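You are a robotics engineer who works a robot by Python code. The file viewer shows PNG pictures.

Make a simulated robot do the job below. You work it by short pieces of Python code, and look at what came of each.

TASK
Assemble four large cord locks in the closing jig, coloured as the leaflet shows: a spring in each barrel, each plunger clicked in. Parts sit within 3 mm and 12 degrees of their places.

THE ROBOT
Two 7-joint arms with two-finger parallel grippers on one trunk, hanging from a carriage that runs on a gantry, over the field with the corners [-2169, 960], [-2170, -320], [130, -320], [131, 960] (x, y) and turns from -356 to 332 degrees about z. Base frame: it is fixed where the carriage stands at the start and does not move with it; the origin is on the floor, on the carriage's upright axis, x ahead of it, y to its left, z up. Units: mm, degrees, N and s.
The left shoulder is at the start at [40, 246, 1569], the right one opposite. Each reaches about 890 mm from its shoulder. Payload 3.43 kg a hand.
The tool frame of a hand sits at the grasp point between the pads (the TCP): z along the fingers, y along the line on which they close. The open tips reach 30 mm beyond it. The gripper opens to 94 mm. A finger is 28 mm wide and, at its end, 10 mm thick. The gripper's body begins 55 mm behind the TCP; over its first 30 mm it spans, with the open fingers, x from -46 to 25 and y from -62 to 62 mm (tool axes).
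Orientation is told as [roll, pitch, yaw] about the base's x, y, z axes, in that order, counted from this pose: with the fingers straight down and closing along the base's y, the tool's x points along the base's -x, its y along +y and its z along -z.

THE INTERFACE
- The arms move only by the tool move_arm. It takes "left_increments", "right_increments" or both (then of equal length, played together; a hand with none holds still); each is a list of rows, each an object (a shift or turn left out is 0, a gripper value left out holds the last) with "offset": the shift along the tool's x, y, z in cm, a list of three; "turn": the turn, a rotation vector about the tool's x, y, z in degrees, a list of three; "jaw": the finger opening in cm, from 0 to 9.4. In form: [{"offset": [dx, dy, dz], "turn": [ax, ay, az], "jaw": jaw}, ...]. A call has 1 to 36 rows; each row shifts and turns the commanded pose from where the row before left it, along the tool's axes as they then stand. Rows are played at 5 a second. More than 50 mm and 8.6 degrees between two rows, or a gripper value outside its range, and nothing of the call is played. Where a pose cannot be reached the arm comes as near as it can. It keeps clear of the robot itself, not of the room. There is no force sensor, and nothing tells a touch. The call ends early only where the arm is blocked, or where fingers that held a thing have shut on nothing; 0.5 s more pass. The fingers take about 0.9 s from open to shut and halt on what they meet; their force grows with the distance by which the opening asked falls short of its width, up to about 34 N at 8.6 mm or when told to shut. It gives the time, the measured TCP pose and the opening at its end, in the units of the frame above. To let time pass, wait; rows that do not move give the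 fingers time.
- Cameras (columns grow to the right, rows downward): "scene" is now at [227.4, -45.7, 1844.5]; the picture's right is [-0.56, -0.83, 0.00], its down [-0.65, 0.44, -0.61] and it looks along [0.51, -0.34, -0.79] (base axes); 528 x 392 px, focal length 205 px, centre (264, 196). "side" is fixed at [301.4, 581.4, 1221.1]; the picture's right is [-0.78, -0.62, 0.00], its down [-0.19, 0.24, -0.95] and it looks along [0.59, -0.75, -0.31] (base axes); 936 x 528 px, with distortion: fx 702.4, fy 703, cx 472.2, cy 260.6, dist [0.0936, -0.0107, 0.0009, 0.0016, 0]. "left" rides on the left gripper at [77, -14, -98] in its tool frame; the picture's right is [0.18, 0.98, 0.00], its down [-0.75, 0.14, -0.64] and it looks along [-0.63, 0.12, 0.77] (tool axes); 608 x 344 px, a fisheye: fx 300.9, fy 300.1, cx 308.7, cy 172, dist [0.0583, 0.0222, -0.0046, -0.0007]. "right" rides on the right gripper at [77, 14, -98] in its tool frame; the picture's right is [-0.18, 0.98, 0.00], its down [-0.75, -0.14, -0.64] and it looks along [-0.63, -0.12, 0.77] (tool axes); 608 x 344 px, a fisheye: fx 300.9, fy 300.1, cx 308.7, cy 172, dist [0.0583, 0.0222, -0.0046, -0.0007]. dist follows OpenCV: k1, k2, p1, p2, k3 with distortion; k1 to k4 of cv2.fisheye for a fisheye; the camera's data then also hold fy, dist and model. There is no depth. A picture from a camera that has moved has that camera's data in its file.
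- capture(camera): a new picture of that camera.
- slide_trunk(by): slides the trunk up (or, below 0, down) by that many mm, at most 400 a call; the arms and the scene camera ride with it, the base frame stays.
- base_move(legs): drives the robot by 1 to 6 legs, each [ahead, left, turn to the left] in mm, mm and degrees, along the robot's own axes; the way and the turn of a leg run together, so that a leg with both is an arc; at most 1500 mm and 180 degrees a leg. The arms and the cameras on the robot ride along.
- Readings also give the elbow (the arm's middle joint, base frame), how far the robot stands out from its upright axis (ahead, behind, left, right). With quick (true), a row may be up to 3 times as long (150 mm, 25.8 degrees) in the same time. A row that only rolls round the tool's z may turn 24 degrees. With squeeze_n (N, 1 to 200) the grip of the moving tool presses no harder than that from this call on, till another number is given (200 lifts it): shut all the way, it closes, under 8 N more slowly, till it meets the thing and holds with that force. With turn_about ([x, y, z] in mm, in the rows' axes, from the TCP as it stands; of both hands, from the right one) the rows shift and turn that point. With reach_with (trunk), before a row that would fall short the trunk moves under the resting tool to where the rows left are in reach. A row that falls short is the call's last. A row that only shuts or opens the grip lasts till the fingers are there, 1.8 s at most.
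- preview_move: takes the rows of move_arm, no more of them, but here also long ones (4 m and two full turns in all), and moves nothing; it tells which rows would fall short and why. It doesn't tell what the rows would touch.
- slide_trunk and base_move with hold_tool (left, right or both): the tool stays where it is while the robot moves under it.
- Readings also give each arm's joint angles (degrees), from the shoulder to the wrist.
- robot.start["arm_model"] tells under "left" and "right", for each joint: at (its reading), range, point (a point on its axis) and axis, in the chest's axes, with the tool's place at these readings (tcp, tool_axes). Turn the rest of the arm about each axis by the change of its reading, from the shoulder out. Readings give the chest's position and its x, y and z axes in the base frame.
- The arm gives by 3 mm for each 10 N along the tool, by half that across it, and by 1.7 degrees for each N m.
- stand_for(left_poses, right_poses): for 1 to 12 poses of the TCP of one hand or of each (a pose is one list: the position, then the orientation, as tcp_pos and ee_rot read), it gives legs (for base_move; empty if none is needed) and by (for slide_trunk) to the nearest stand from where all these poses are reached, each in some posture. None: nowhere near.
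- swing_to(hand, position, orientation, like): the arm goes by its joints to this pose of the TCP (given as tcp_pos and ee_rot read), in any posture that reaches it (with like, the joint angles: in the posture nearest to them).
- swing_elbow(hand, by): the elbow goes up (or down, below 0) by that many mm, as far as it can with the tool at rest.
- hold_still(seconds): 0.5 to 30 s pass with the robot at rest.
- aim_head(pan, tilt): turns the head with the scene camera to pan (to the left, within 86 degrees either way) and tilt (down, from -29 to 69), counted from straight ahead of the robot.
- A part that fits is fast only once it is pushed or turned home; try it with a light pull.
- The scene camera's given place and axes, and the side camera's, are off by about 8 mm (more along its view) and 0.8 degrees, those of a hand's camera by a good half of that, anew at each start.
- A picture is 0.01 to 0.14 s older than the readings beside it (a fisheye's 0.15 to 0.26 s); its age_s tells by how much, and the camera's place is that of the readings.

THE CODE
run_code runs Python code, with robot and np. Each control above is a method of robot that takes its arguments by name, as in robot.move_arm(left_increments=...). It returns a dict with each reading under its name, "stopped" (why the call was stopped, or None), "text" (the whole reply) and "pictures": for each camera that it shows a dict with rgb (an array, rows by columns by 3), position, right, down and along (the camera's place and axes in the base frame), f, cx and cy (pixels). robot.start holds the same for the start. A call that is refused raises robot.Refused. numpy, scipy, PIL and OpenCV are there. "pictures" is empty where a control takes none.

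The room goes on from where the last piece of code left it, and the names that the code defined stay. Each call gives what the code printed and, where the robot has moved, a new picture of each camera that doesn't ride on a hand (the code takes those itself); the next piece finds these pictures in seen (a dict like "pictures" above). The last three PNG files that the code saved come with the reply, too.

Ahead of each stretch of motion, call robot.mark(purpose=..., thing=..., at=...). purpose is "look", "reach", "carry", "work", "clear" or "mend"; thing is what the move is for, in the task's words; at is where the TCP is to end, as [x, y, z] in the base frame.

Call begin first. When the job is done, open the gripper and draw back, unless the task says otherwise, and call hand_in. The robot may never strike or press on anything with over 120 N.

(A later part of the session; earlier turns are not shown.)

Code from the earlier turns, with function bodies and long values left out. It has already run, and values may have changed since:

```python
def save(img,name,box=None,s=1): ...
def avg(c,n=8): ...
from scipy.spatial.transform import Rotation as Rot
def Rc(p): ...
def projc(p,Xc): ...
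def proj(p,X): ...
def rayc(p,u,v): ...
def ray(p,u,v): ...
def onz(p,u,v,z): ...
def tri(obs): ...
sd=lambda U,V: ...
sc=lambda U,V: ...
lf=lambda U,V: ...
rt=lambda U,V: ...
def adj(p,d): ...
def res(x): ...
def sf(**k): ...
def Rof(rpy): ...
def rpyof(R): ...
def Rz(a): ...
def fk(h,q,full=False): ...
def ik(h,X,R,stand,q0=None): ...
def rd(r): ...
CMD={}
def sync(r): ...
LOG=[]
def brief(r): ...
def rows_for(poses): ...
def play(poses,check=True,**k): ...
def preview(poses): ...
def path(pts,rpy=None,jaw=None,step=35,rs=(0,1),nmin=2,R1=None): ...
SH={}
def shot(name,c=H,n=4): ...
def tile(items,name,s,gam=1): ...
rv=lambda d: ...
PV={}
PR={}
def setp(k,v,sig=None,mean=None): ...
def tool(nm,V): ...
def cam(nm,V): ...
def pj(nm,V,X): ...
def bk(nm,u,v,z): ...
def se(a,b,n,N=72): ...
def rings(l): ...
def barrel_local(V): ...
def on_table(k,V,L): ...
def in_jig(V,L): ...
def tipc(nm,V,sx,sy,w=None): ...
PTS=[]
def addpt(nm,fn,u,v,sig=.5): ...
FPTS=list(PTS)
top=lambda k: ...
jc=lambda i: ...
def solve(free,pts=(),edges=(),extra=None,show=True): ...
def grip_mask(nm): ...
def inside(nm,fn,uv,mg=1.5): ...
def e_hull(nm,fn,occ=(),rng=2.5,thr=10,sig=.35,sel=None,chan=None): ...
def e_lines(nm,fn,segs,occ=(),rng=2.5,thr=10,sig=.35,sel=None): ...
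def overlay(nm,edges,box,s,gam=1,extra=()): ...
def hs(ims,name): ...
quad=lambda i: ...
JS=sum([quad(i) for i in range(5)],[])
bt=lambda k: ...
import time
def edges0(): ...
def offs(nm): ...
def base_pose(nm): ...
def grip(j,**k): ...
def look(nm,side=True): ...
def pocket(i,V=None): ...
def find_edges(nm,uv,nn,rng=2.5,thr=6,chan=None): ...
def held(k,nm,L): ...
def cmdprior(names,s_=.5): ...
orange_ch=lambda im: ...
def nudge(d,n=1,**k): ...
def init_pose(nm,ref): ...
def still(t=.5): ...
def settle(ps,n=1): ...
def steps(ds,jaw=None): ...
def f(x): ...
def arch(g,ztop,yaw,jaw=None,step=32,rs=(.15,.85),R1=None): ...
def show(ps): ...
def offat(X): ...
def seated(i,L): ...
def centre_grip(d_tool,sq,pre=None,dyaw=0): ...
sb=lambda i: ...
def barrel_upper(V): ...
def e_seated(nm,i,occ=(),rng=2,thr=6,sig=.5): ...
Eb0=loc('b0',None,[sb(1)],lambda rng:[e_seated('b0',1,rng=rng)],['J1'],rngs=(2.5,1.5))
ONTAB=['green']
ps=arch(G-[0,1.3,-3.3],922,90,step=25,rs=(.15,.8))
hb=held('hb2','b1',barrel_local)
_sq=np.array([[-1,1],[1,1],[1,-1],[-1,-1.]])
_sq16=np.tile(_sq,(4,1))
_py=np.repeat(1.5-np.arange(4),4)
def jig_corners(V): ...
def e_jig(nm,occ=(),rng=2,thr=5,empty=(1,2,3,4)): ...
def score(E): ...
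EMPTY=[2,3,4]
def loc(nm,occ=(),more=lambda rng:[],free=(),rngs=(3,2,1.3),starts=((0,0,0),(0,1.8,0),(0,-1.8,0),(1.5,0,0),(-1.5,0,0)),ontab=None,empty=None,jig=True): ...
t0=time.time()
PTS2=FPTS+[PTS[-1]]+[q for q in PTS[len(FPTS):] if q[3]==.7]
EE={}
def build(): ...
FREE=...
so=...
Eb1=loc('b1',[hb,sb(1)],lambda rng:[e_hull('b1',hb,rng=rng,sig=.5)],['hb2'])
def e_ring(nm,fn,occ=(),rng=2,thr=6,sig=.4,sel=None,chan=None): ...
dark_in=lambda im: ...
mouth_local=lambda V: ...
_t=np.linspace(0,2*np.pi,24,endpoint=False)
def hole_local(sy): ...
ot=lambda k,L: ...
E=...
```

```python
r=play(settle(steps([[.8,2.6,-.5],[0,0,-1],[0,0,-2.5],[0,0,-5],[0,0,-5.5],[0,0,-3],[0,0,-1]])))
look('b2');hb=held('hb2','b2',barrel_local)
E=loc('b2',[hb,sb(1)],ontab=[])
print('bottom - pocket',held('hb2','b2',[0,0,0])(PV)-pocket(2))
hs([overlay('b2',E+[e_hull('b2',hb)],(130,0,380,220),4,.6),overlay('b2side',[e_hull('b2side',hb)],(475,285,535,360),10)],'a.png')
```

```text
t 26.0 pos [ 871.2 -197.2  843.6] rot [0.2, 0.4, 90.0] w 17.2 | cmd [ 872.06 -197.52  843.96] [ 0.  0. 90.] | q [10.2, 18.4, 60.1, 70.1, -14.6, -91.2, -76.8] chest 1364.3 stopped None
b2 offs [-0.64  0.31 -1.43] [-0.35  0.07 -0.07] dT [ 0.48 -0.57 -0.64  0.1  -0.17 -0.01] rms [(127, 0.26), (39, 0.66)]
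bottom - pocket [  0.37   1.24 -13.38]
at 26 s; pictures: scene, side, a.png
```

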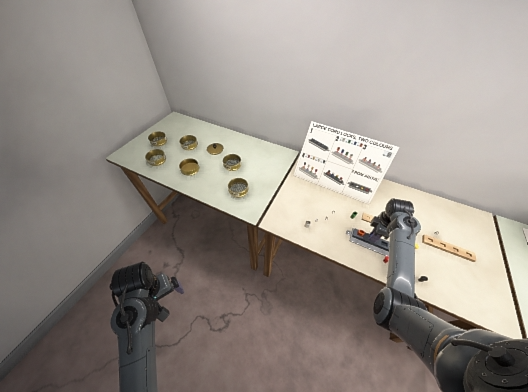

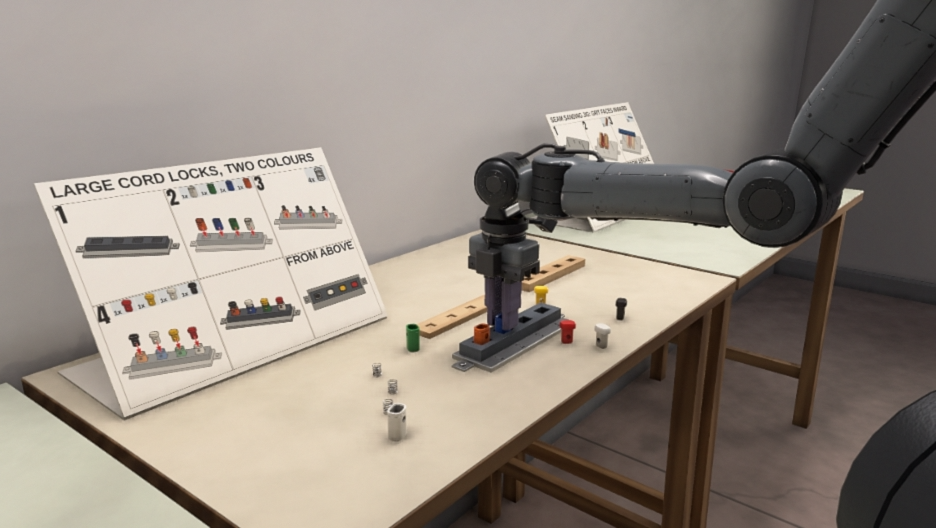

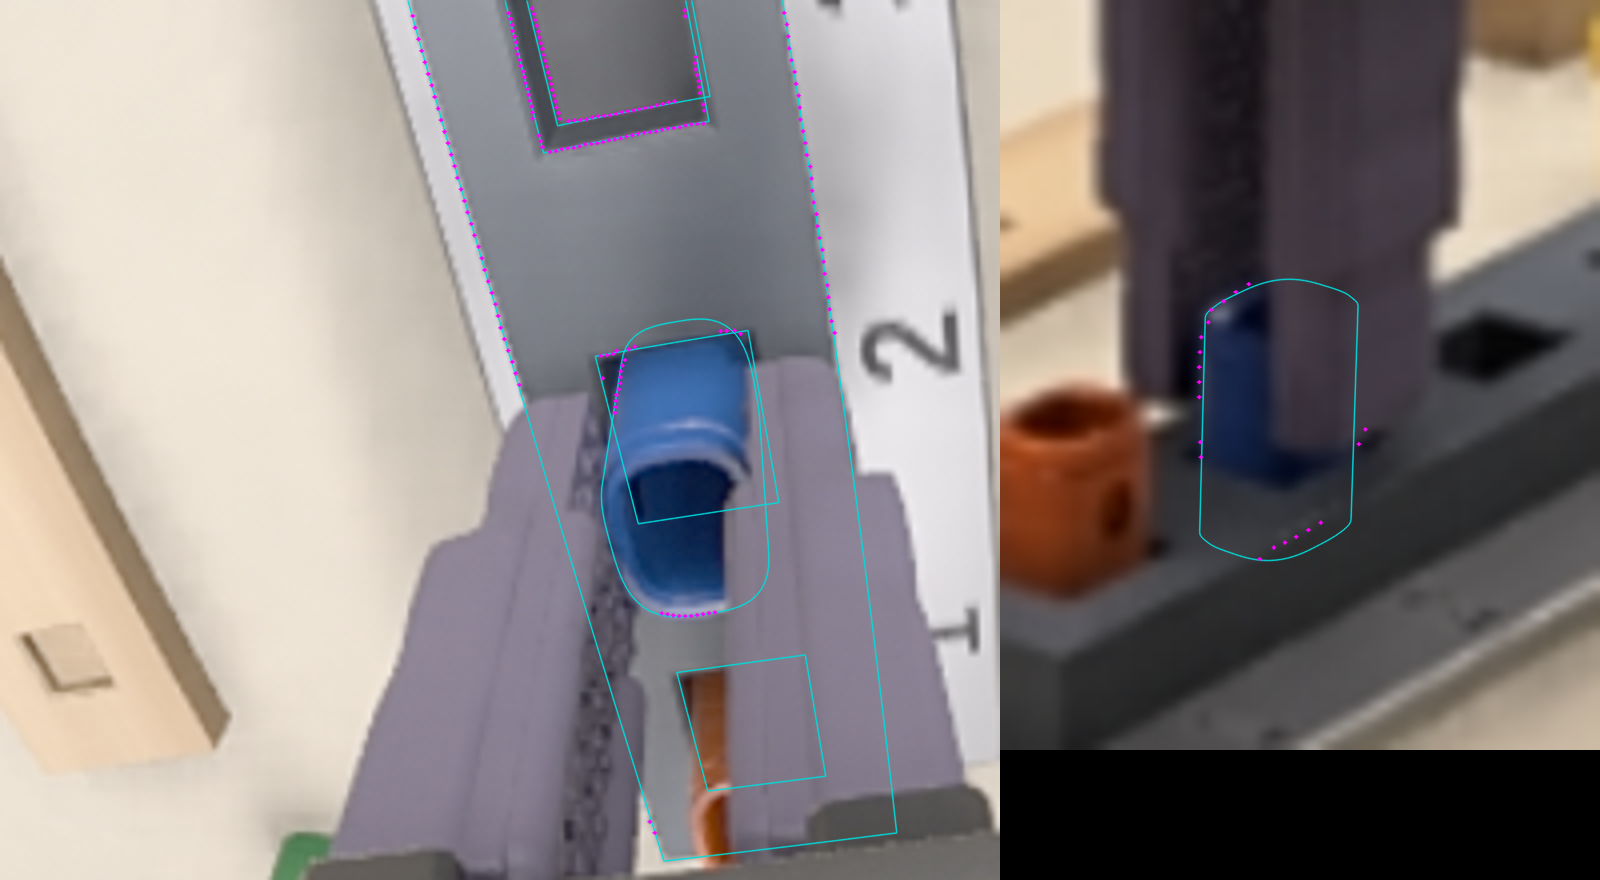

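```python
print('leaflet foot',bk('s0',126,417,778),bk('s0',385,317,778))
EMPTY=[3,4];setp('J2',[0,0,-13.4,0,0,0],[.4,.4,.4,.7,.7,1.5]);PR['J1']=PR['J2']
robot.mark(purpose='clear',thing='blue barrel',at=(pocket(2)+[0,0,72]).tolist())
r=play(steps([[0,-.8,1.5],[0,0,0]],jaw=34)+steps([[0,-.8,8],[0,0,13],[0,0,10],[0,0,4]]))
def trunk(by):
    r=robot.slide_trunk(by=by,hold_tool='right');LOG.append((CMD['X'].copy(),CMD['R'].copy(),r));brief(r);return r
G=np.r_[PV['green'][:2],PV['tab'][0]+53]
robot.mark(purpose='reach',thing='green barrel',at=G.tolist())
r=trunk(-62);look('c0')
E=loc('c0',[sb(1),sb(2)],lambda rng:[e_seated('c0',2,rng=rng),e_seated('c0',1,rng=rng)],['J2'],ontab=[]);print(PV['J2'])
hs([overlay('c0',E,(130,0,430,220),4,.6)],'a.png')
g=G-offat(G);c=CMD['X']
ps=path([[(c[0]+g[0])/2,(c[1]+g[1])/2,884],[g[0],g[1],884],[g[0],g[1],866],g],[0,0,PV['green'][2]],step=25,rs=(0,.8));show(ps);preview(ps)
```

```text
leaflet foot [1102.6   251.88  778.  ] [1087.68 -163.17  778.  ]
t 27.5 pos [ 871.8 -196.1  876.9] rot [0.1, 0.0, 89.9] w 34.5 | cmd [ 872.06 -198.32  878.96] [ 0.  0. 90.] | q [11.2, 17.7, 61.6, 75.4, -15.5, -96.5, -77.2] chest 1364.3 stopped None
t 29.1 pos [ 870.4 -195.7  877. ] rot [0.1, 0.0, 89.9] w 34.5 | cmd [ 872.06 -198.32  878.96] [ 0.  0. 90.] | q [12.5, 17.9, 60.7, 84.2, -9.1, -106.1, -83.1] chest 1302.3 stopped None
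c0 offs [-0.36  1.41 -3.18] [ 0.05  0.04 -0.08] dT [ 0.17 -1.19 -0.87  0.12 -0.04 -0.  ] rms [(131, 0.29), (28, 0.44), (53, 0.41), (43, 0.49)]
[  0.19   0.19 -13.58  -0.08   0.01  -1.41]
[ 874.6  -195.79  879.23] [ 0.    0.   92.98] None
[ 882.21 -188.22  879.95] [  0.     0.   100.54] None
[ 894.76 -175.74  880.88] [  0.    0.  108.4] None
[ 908.74 -161.83  881.4 ] [  0.     0.   116.26] None
[ 922.73 -147.92  881.14] [  0.     0.   124.13] None
[ 936.67 -134.05  879.58] [  0.     0.   131.99] None
[ 950.33 -120.46  875.46] [  0.     0.   139.85] None
[ 962.05 -108.81  865.16] [  0.     0.   146.91] None
[ 966.34 -104.54  848.78] [  0.     0.   148.81] None
[ 966.67 -104.21  838.03] [  0.     0.   148.81] None
[ 966.68 -104.21  834.45] [  0.     0.   148.81] None
every row is in reach
at 29 s; pictures: scene, side, a.png
```

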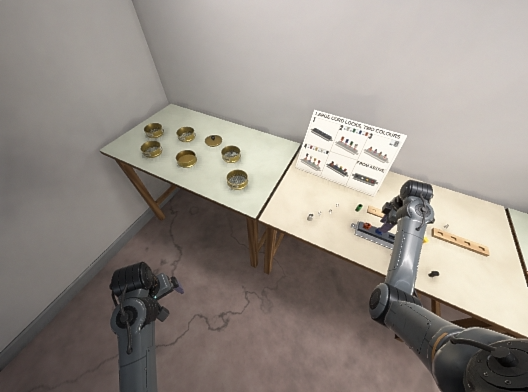

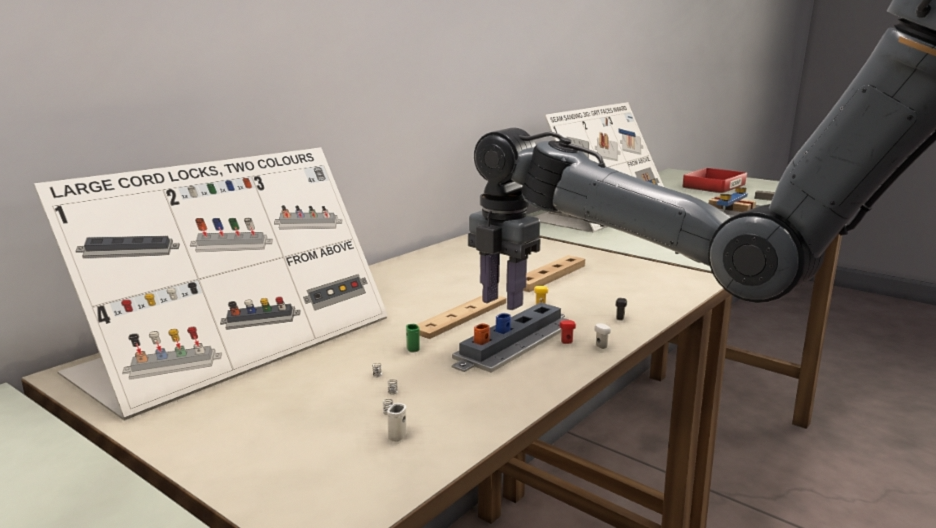

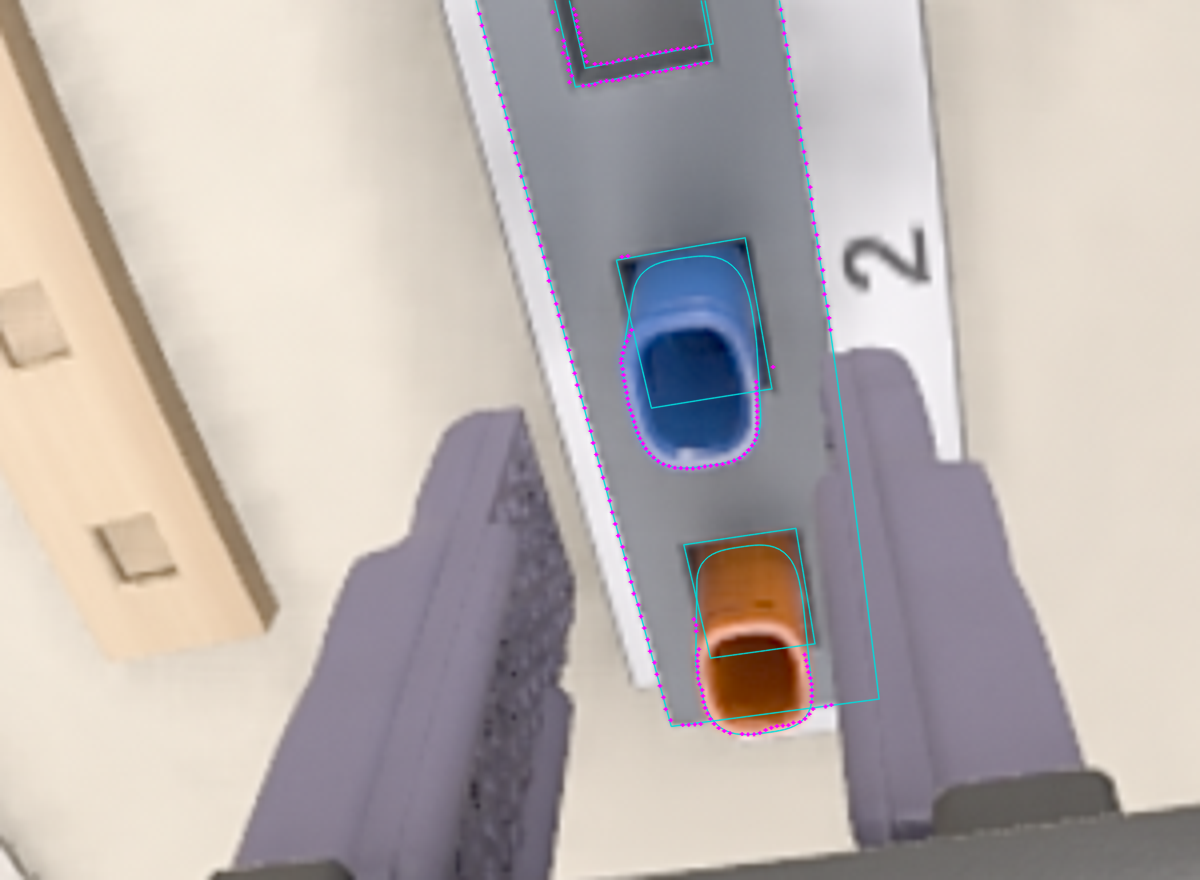

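```python
r=play(settle(ps));look('c1')
Ec1=loc('c1',[sb(1),sb(2)],rngs=(4,2,1.3))
X,R=tool('c1',PV);t=R.T@(top('green')(PV)-X);print(t,rpyof(R))
hs([overlay('c1',Ec1,(108,0,608,260),3)],'a.png')
```

```text
t 31.6 pos [ 965.8 -103.5  833.2] rot [-0.1, 0.1, 149.1] w 34.5 | cmd [ 966.68 -104.21  834.45] [  0.     0.   148.81] | q [29.6, 36.0, 42.5, 40.0, -27.1, -84.5, -115.0] chest 1302.4 stopped None
c1 offs [ 0.69  1.36 -1.32] [-0.06  0.07  0.2 ] dT [ 1.28  0.48  0.06 -0.12  0.19 -0.03] rms [(190, 0.1), (14, 0.23), (120, 0.37)]
[-0.72  0.49 19.26] [  0.09  -0.03 149.02]
at 32 s; pictures: scene, side, a.png
```

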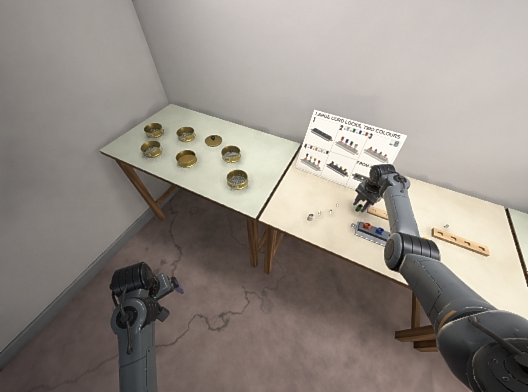

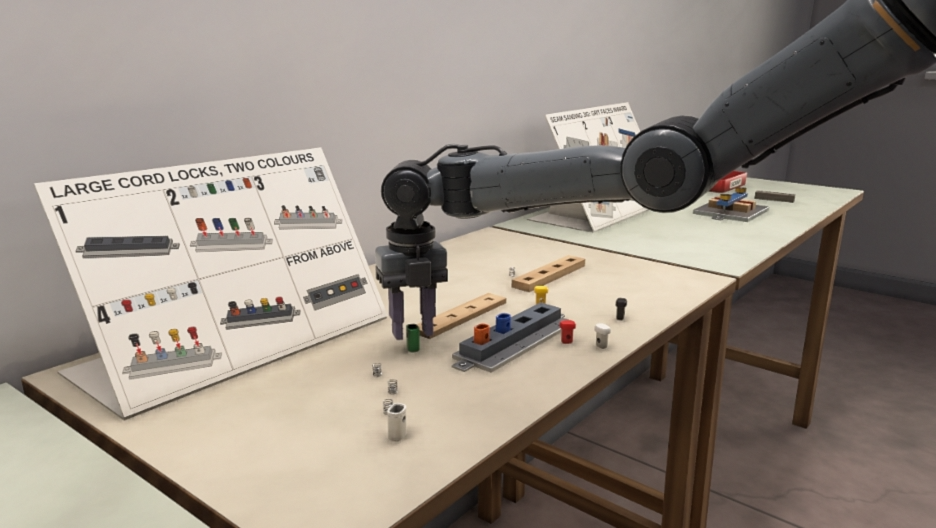

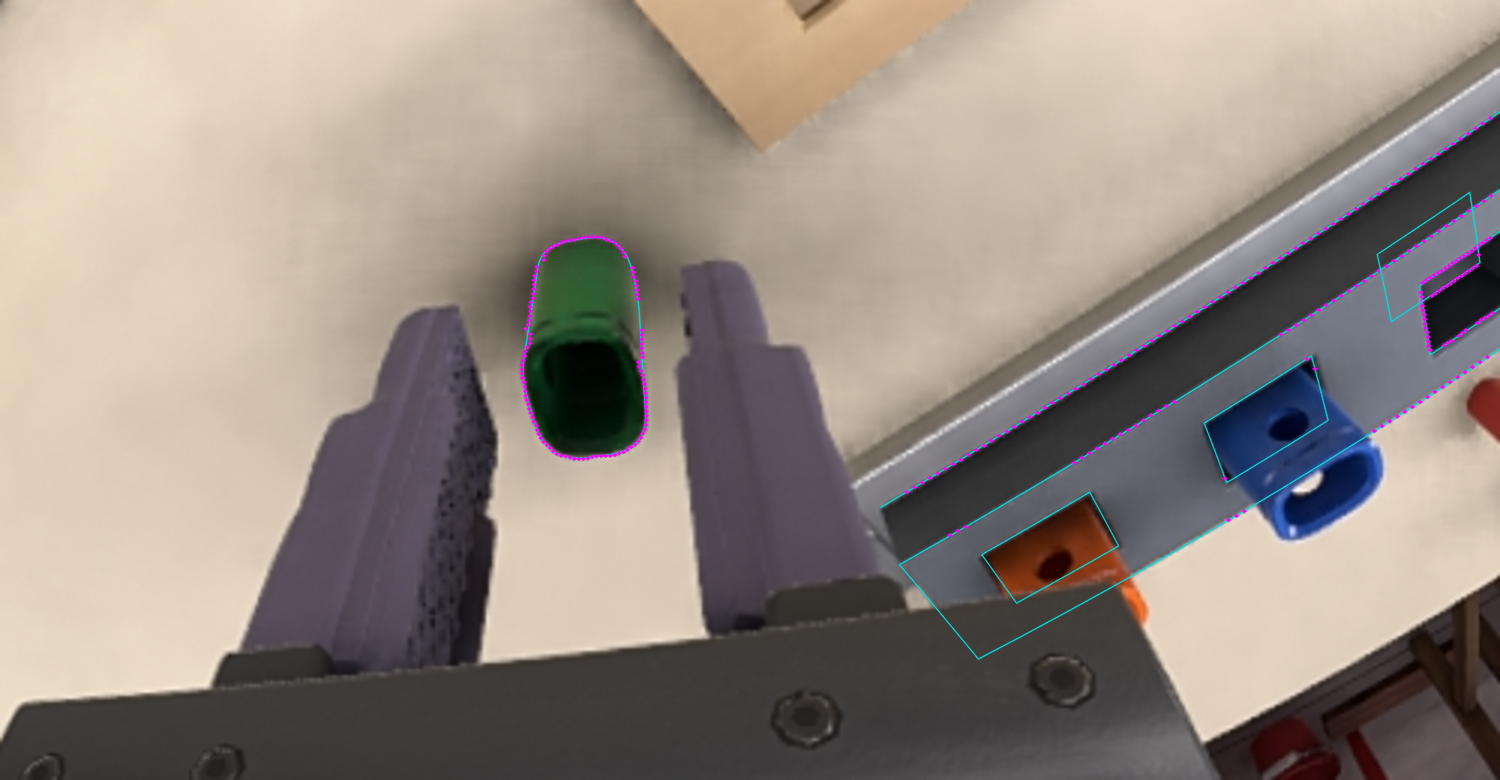

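```python
r=centre_grip([t[0],t[1],2],20);assert 15<r['right_gripper_width']<19
ONTAB=[];zb=t[2]-2+PV['bar'][2];setp('hb3',[0,0,zb,0,0,0],[1,.5,.6,.7,1,.7])
G=pocket(3)+[0,0,zb+3.5];g=G-[-1,.3,-3.2];c=CMD['X']
robot.mark(purpose='carry',thing='green barrel',at=(G-[0,0,17]).tolist())
ps=path([[c[0],c[1],880],[c[0],c[1]-30,900],[g[0]+35,g[1]-5,905],[g[0],g[1],895],g],[0,0,90],step=28,rs=(.12,.82));show(ps)
r=play(settle(ps));look('c2')
hb=held('hb3','c2',barrel_local)
Ec2=loc('c2',[hb,sb(1),sb(2)],lambda rng:[e_hull('c2',hb,rng=rng,sig=.5)],['hb3'])
d=held('hb3','c2',[0,0,0])(PV)-pocket(3);print(PV['hb3'],'bottom - pocket',d)
hs([overlay('c2',Ec2,(130,0,380,220),4,.6),overlay('c2side',[e_hull('c2side',hb)],(495,275,555,350),10)],'a.png')
```

```text
t 32.9 pos [ 965.5 -101.8  830.7] rot [-0.2, 0.1, 149.1] w 17.7 | cmd [ 965.81 -104.25  832.45] [  0.     0.   148.81] | q [29.4, 35.8, 42.4, 40.0, -27.0, -84.2, -114.8] chest 1302.4 stopped None
[ 965.81 -104.35  836.64] [  0.     0.   148.81] None
[ 965.57 -106.23  849.06] [  0.     0.   147.79] None
[ 963.07 -116.28  867.04] [  0.     0.   141.15] None
[ 956.05 -135.92  880.86] [  0.     0.   132.92] None
[ 946.38 -157.74  888.78] [  0.     0.   124.68] None
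[ 934.98 -179.71  893.29] [  0.     0.   116.44] None
[ 922.04 -201.2   895.3 ] [  0.    0.  108.2] None
[ 907.44 -221.67  894.74] [ 0.    0.   99.97] None
[ 890.84 -239.92  890.15] [ 0.    0.   92.31] None
[ 876.69 -249.85  878.95] [ 0.  0. 90.] None
[ 872.37 -250.98  867.34] [ 0.  0. 90.] None
[ 872.11 -250.97  863.16] [ 0.  0. 90.] None
t 35.8 pos [ 873.7 -251.3  860.5] rot [0.0, 0.0, 89.9] w 17.4 | cmd [ 872.11 -250.97  863.16] [ 0.  0. 90.] | q [11.0, 19.4, 68.3, 81.0, -14.5, -103.3, -85.0] chest 1302.4 stopped None
c2 offs [ 1.04  0.66 -3.93] [ 0.1  -0.06 -0.04] dT [-0.78  0.51 -0.47  0.17 -0.1   0.06] rms [(148, 0.26), (1, 0.24), (32, 0.46), (45, 0.2)]
[-0.28 -0.02 53.12 -0.36 -0.32 -0.04] bottom - pocket [2.12 0.73 2.74]
at 36 s; pictures: scene, side, a.png
```

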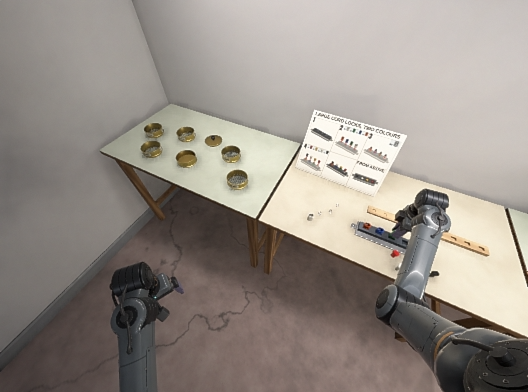

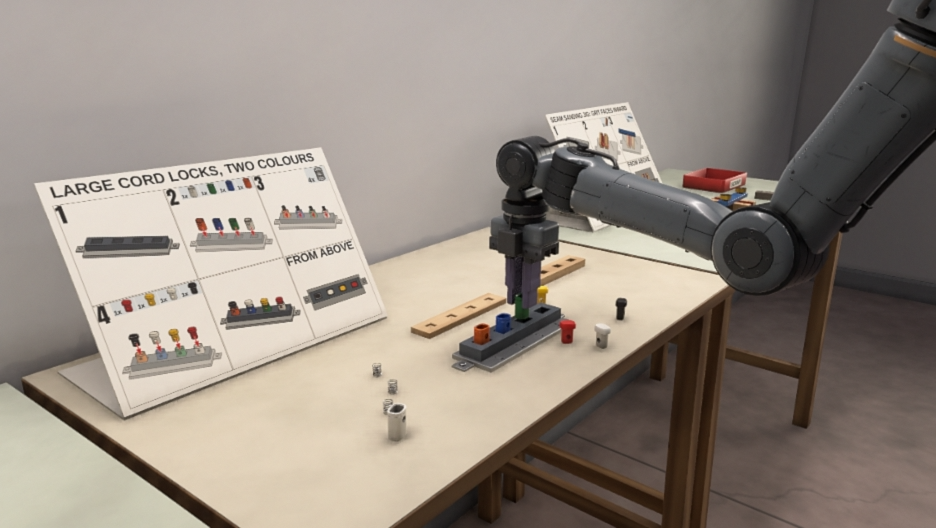

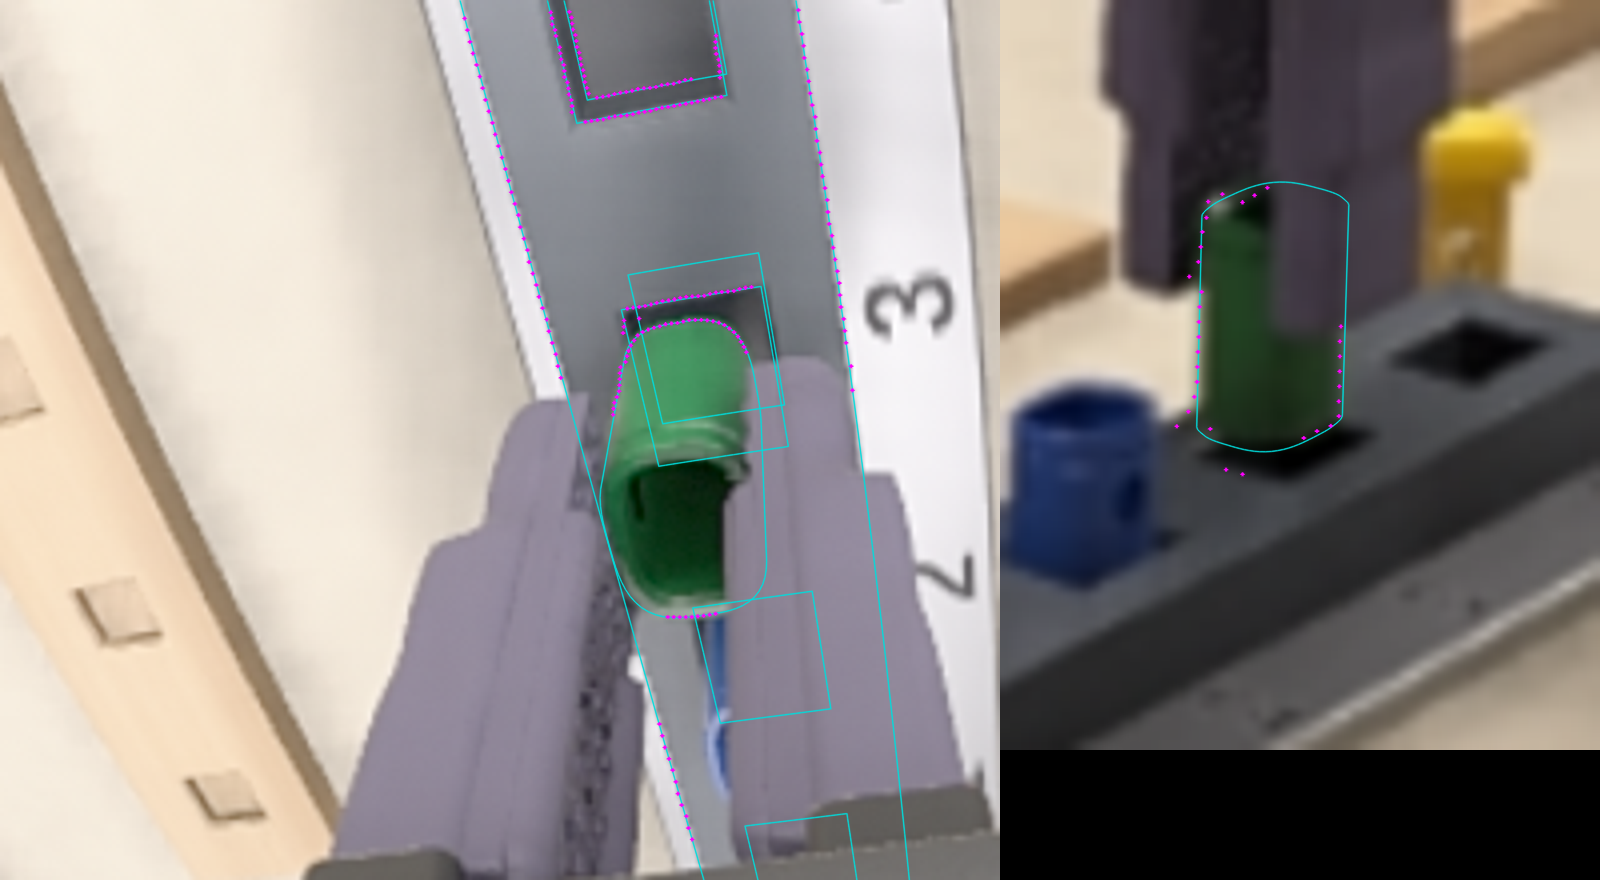

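```python
def insert_barrel(d):
    rest=d[2]+13.4+1.5-1.5-2.5-1
    return play(settle(steps([[-d[0],-d[1],-.5],[0,0,-1],[0,0,-2.5],[0,0,-.37*rest],[0,0,-.4*rest],[0,0,-.23*rest],[0,0,-1]])))
r=insert_barrel(d)
look('c3');hb=held('hb3','c3',barrel_local);EMPTY=[4]
Ec3=loc('c3',[hb,sb(1),sb(2)])
d=held('hb3','c3',[0,0,0])(PV)-pocket(3);print('bottom - pocket',d)
# white barrel: place and turn from its mouth and side hole in the earlier pictures
for rng in (2.5,1.5):
    Ew=[e_ring(n,ot('white',mouth_local),rng=rng,chan=dark_in) for n in ['a2','a1','a0','s0']]+[e_ring('a2',ot('white',hole_local(1)),rng=rng,chan=dark_in),e_ring('s0',ot('white',hole_local(1)),rng=rng,chan=dark_in),EE['s0'][-1]]
    solve(['white'],[],[e for e in Ew if len(e['e'])])
hs([overlay('c3',Ec3+[e_hull('c3',hb)],(200,0,380,220),4,.6),overlay('a2',Ew,(295,130,350,190),10)],'a.png')
```

```text
t 37.5 pos [ 870.5 -249.4  844.5] rot [-0.2, 0.1, 90.0] w 17.4 | cmd [ 869.99 -251.7   845.52] [ 0.  0. 90.] | q [10.1, 18.6, 68.3, 79.8, -14.5, -100.9, -84.7] chest 1302.4 stopped None
c3 offs [ 0.65  1.75 -1.8 ] [-0.02 -0.36 -0.04] dT [ 0.13  0.24 -0.19  0.07 -0.18  0.02] rms [(132, 0.29), (41, 0.55)]
bottom - pocket [ -0.12   0.98 -12.77]
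white [816.74  81.04 110.95] +- [0.06 0.08 0.61]
white [816.65  81.18 111.7 ] +- [0.06 0.07 0.6 ]
at 38 s; pictures: scene, side, a.png
```

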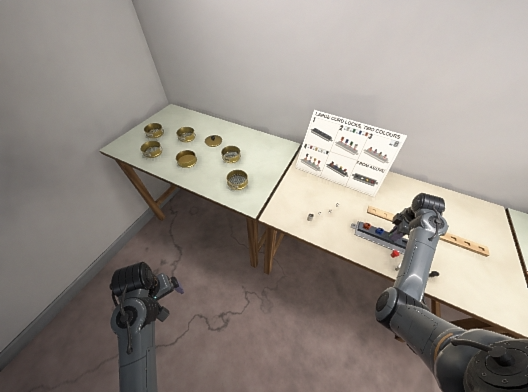

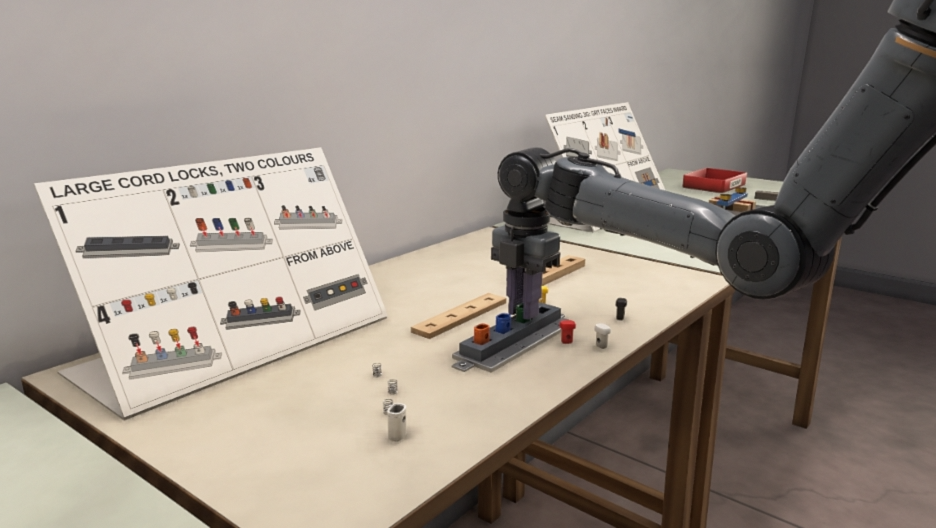

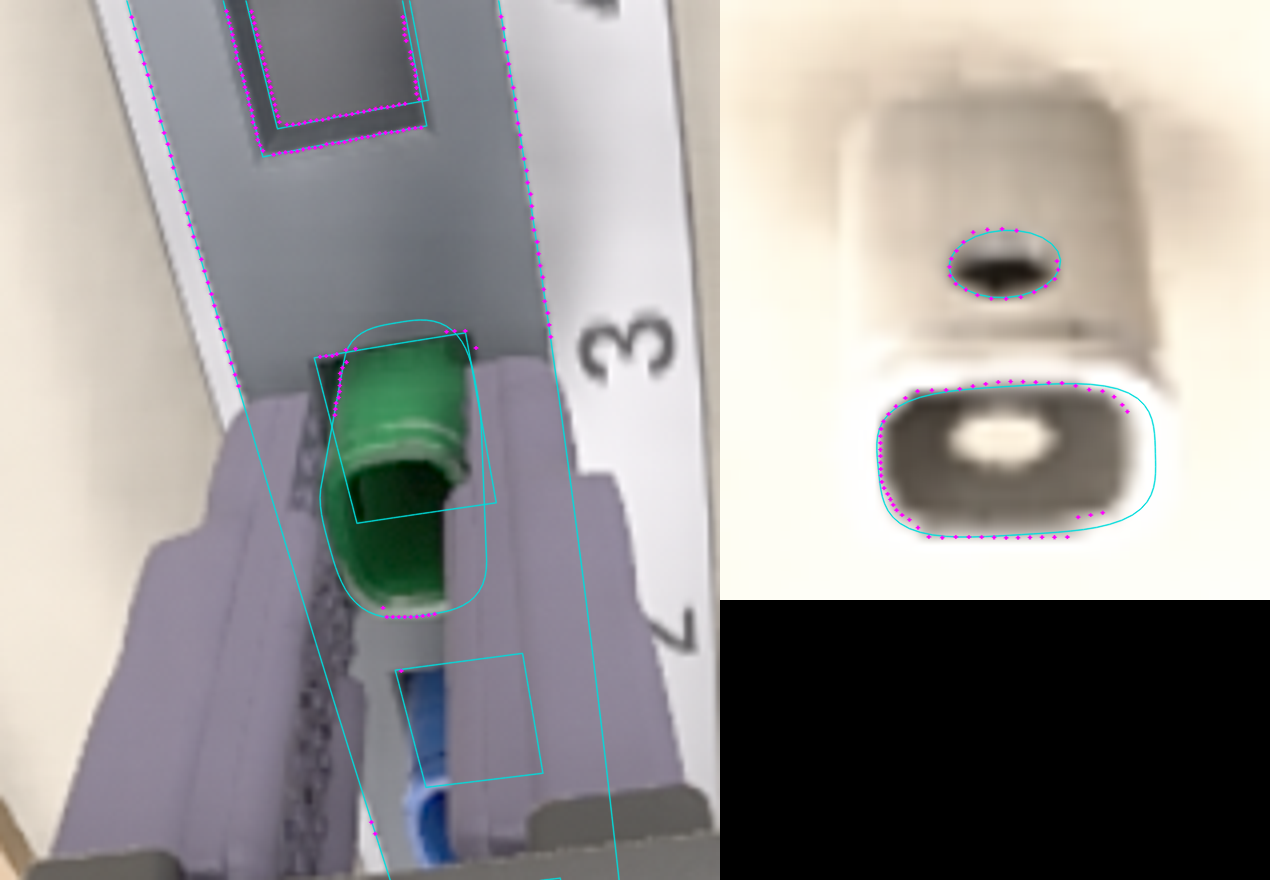

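```python
setp('J3',[0,0,-13.4,0,0,0],[.4,.4,.4,.7,.7,1.5]);setp('J4',[0,0,-13.4,0,0,0],[.4,.4,.4,.7,.7,1.5])
def hop(g,ztop,yaw=None,jaw=None,step=38,rad=22,rs=(.12,.85),R1=None,via=None,vend=14):
    """up, across and down with rounded corners; slower near both ends"""
    c=CMD['X'].copy();g=np.array(g,float);a=np.r_[c[:2],ztop];b=np.r_[g[:2],ztop];D=np.linalg.norm(b-a);u=np.linspace(0,1,60)[:,None]
    m=(a+b)/2 if via is None else np.r_[via,ztop]
    ra=min(rad,ztop-c[2]);rb=min(rad,ztop-g[2]);h=min(D/2,2.5*rad);ea=(m-a)/np.linalg.norm(m-a);eb=(m-b)/np.linalg.norm(m-b)
    bz=lambda p,q,r_:(1-u)**2*p+2*u*(1-u)*q+u*u*r_
    B=np.vstack([c+u*(a-[0,0,ra]-c),bz(a-[0,0,ra],a,a+h*ea),bz(a+h*ea,m,b+h*eb),bz(b+h*eb,b,b-[0,0,rb]),b-[0,0,rb]+u*(g-b+[0,0,rb])])
    L=np.r_[0,np.cumsum(np.linalg.norm(np.diff(B,axis=0),axis=1)+1e-9)]
    Ra=CMD['R'];Rb=R1 if R1 is not None else (Ra if yaw is None else Rof([0,0,yaw]));w=Rot.from_matrix(Ra.T@Rb).as_rotvec()
    ss=np.linspace(0,L[-1],2000);v=np.minimum(step,np.minimum(np.sqrt(9+2*6*ss),np.sqrt(2+2*4.5*(L[-1]-ss))));tt=np.r_[0,np.cumsum(np.diff(ss)/v[1:])]
    for N in range(int(np.ceil(tt[-1])),80):
        t_=np.arange(N+1)/N;f=np.clip((t_-rs[0])/(rs[1]-rs[0]),0,1);f=.6*f+.4*f*f*(3-2*f)
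        if np.diff(f).max()*np.degrees(np.linalg.norm(w))<=8.5:break
    s_=np.interp(t_*tt[-1],tt,ss)
    return [(np.array([np.interp(s_[i],L,B[:,k]) for k in range(3)]),Ra@Rot.from_rotvec(w*f[i]).as_matrix(),jaw if i==max(1,N//3) else None) for i in range(1,N+1)]
robot.mark(purpose='clear',thing='green barrel',at=(pocket(3)+[0,0,72]).tolist())
r=play(steps([[0,-.6,1.5],[0,0,0]],jaw=34));assert r['right_gripper_width']>28
G=np.r_[PV['white'][:2],PV['tab'][0]+53]
robot.mark(purpose='reach',thing='white barrel',at=G.tolist())
ps=hop(G-[-.3,.3,-2],882,PV['white'][2]);show(ps)
r=play(settle(ps));look('d0')
Ed0=loc('d0',[],lambda rng:[e_ring('d0',ot('white',mouth_local),rng=rng,chan=dark_in)],ontab=['white'],jig=False,rngs=(4,2,1.3))
X,R=tool('d0',PV);t=R.T@(top('white')(PV)-X);print(t,rpyof(R))
hs([overlay('d0',Ed0,(0,0,400,220),4)],'a.png')
```

```text
t 38.5 pos [ 869.2 -250.4  845. ] rot [-0.1, 0.1, 89.9] w 34.6 | cmd [ 869.99 -252.3   847.02] [ 0.  0. 90.] | q [10.1, 18.6, 68.3, 79.9, -14.6, -101.0, -84.7] chest 1302.4 stopped None
[ 869.99 -252.3   852.75] [ 0.  0. 90.] None
[ 869.91 -251.84  863.86] [ 0.  0. 90.] None
[ 868.19 -240.99  875.5 ] [ 0.    0.   90.93] None
[ 864.85 -220.05  880.84] [ 0.    0.   92.29] None
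[ 860.56 -193.07  882.  ] [ 0.    0.   93.86] None
[ 855.41 -160.7   882.  ] [ 0.   0.  95.6] None
[ 849.74 -125.11  882.  ] [ 0.    0.   97.46] None
[844.07 -89.48 882.  ] [ 0.    0.   99.41] None
[838.4  -53.85 882.  ] [  0.     0.   101.39] None
[832.86 -19.05 882.  ] [  0.     0.   103.35] None
[827.92  11.99 882.  ] [  0.     0.   105.26] None
[823.61  39.03 881.67] [  0.     0.   107.07] None
[819.99  61.79 878.35] [  0.     0.   108.72] None
[817.41  78.02 868.94] [  0.     0.   110.18] None
[816.95  80.88 854.35] [  0.     0.   111.39] None
[816.95  80.88 843.19] [  0.    0.  111.7] None
[816.95  80.88 836.09] [  0.    0.  111.7] None
[816.95  80.88 833.03] [  0.    0.  111.7] None
t 42.5 pos [815.9  81.3 831.2] rot [0.1, 0.1, 111.6] w 34.6 | cmd [816.95  80.88 833.03] [  0.    0.  111.7] | q [23.0, 11.7, 28.5, 71.1, -11.2, -97.0, -70.8] chest 1302.1 stopped None
d0 offs [-0.59  1.06 -2.59] [-0.27 -0.13  0.01] dT [ 0.62 -0.29 -0.75 -0.1  -0.17  0.06] rms [(122, 0.38), (54, 0.57)]
[ 0.73  0.02 16.58] [ -0.02   0.3  111.72]
at 42 s; pictures: scene, side, a.png
```

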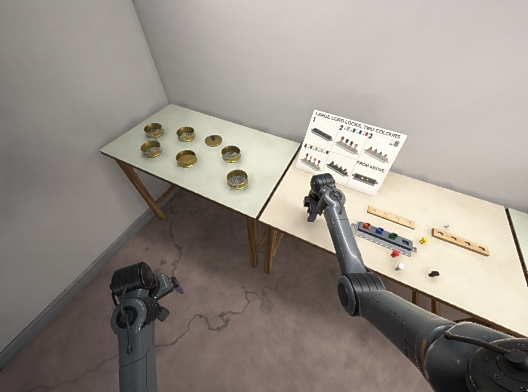

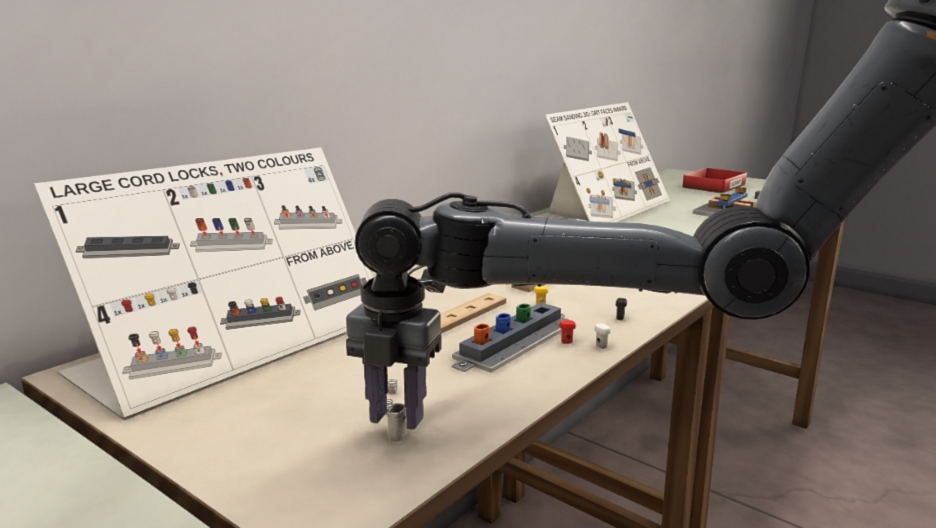

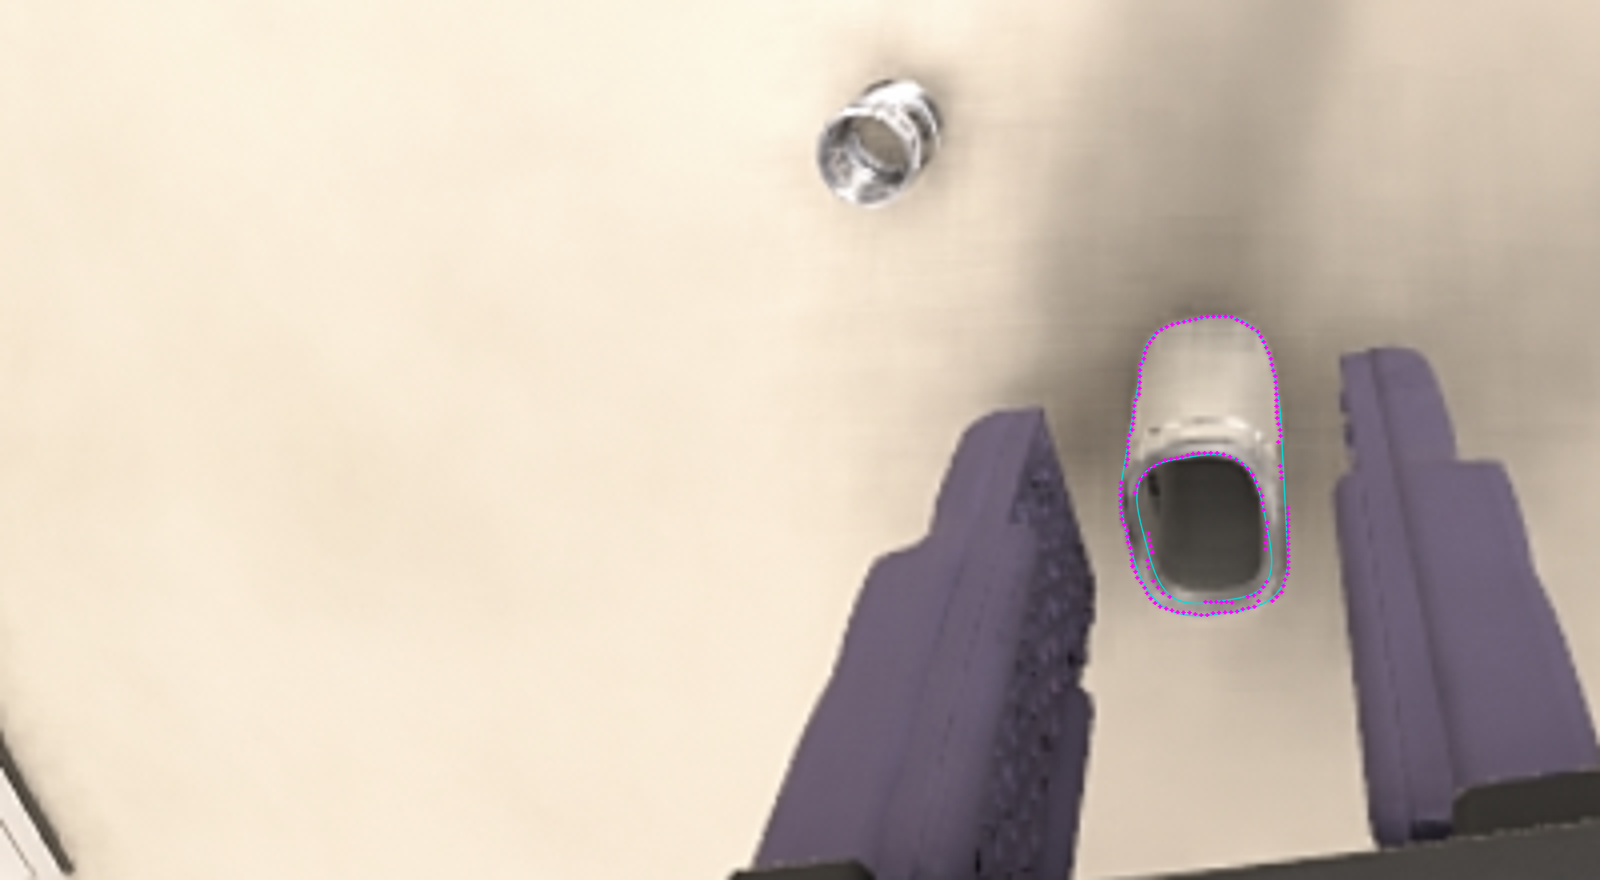

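```python
r=grip(0,squeeze_n=20);assert 15<r['right_gripper_width']<19
zb=t[2]+PV['bar'][2];setp('hb4',[t[0],0,zb,0,0,0],[1,.5,.6,.7,1,.7])
G=pocket(4)+[0,t[0],zb+3.5];g=G-[0,.8,-3.3]
robot.mark(purpose='carry',thing='white barrel',at=(G-[0,0,17]).tolist())
ps=hop(g,897,90);preview(ps)
r=play(settle(ps));look('d1')
hb=held('hb4','d1',barrel_local);EMPTY=[]
Ed1=loc('d1',[hb,sb(1),sb(2),sb(3)],lambda rng:[e_hull('d1',hb,rng=rng,sig=.5)],['hb4'])
d=held('hb4','d1',[0,0,0])(PV)-pocket(4);print(PV['hb4'],'bottom - pocket',d)
hs([overlay('d1',Ed1,(130,0,380,220),4,.6),overlay('d1side',[e_hull('d1side',hb)],(515,265,575,340),10)],'a.png')
```

```text
t 43.8 pos [815.9  81.3 831.1] rot [0.1, 0.1, 111.6] w 17.3 | cmd [816.95  80.88 833.03] [  0.    0.  111.7] | q [23.0, 11.7, 28.5, 71.1, -11.2, -97.0, -70.8] chest 1302.1 stopped None
every row is in reach
t 48.1 pos [ 872.8 -300.2  860.1] rot [0.1, 0.2, 90.0] w 17.3 | cmd [ 871.05 -302.58  862.58] [ 0.  0. 90.] | q [9.2, 21.5, 73.7, 79.3, -14.3, -102.8, -90.4] chest 1302.1 stopped None
d1 offs [ 1.3   2.34 -2.92] [-0.47  0.18 -0.09] dT [-0.38 -0.14  0.28 -0.25  0.07 -0.07] rms [(133, 0.41), (47, 0.12)]
[ 0.56 -0.02 52.57 -0.01 -0.01  0.02] bottom - pocket [1.16 1.28 3.74]
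at 48 s; pictures: scene, side, a.png
```

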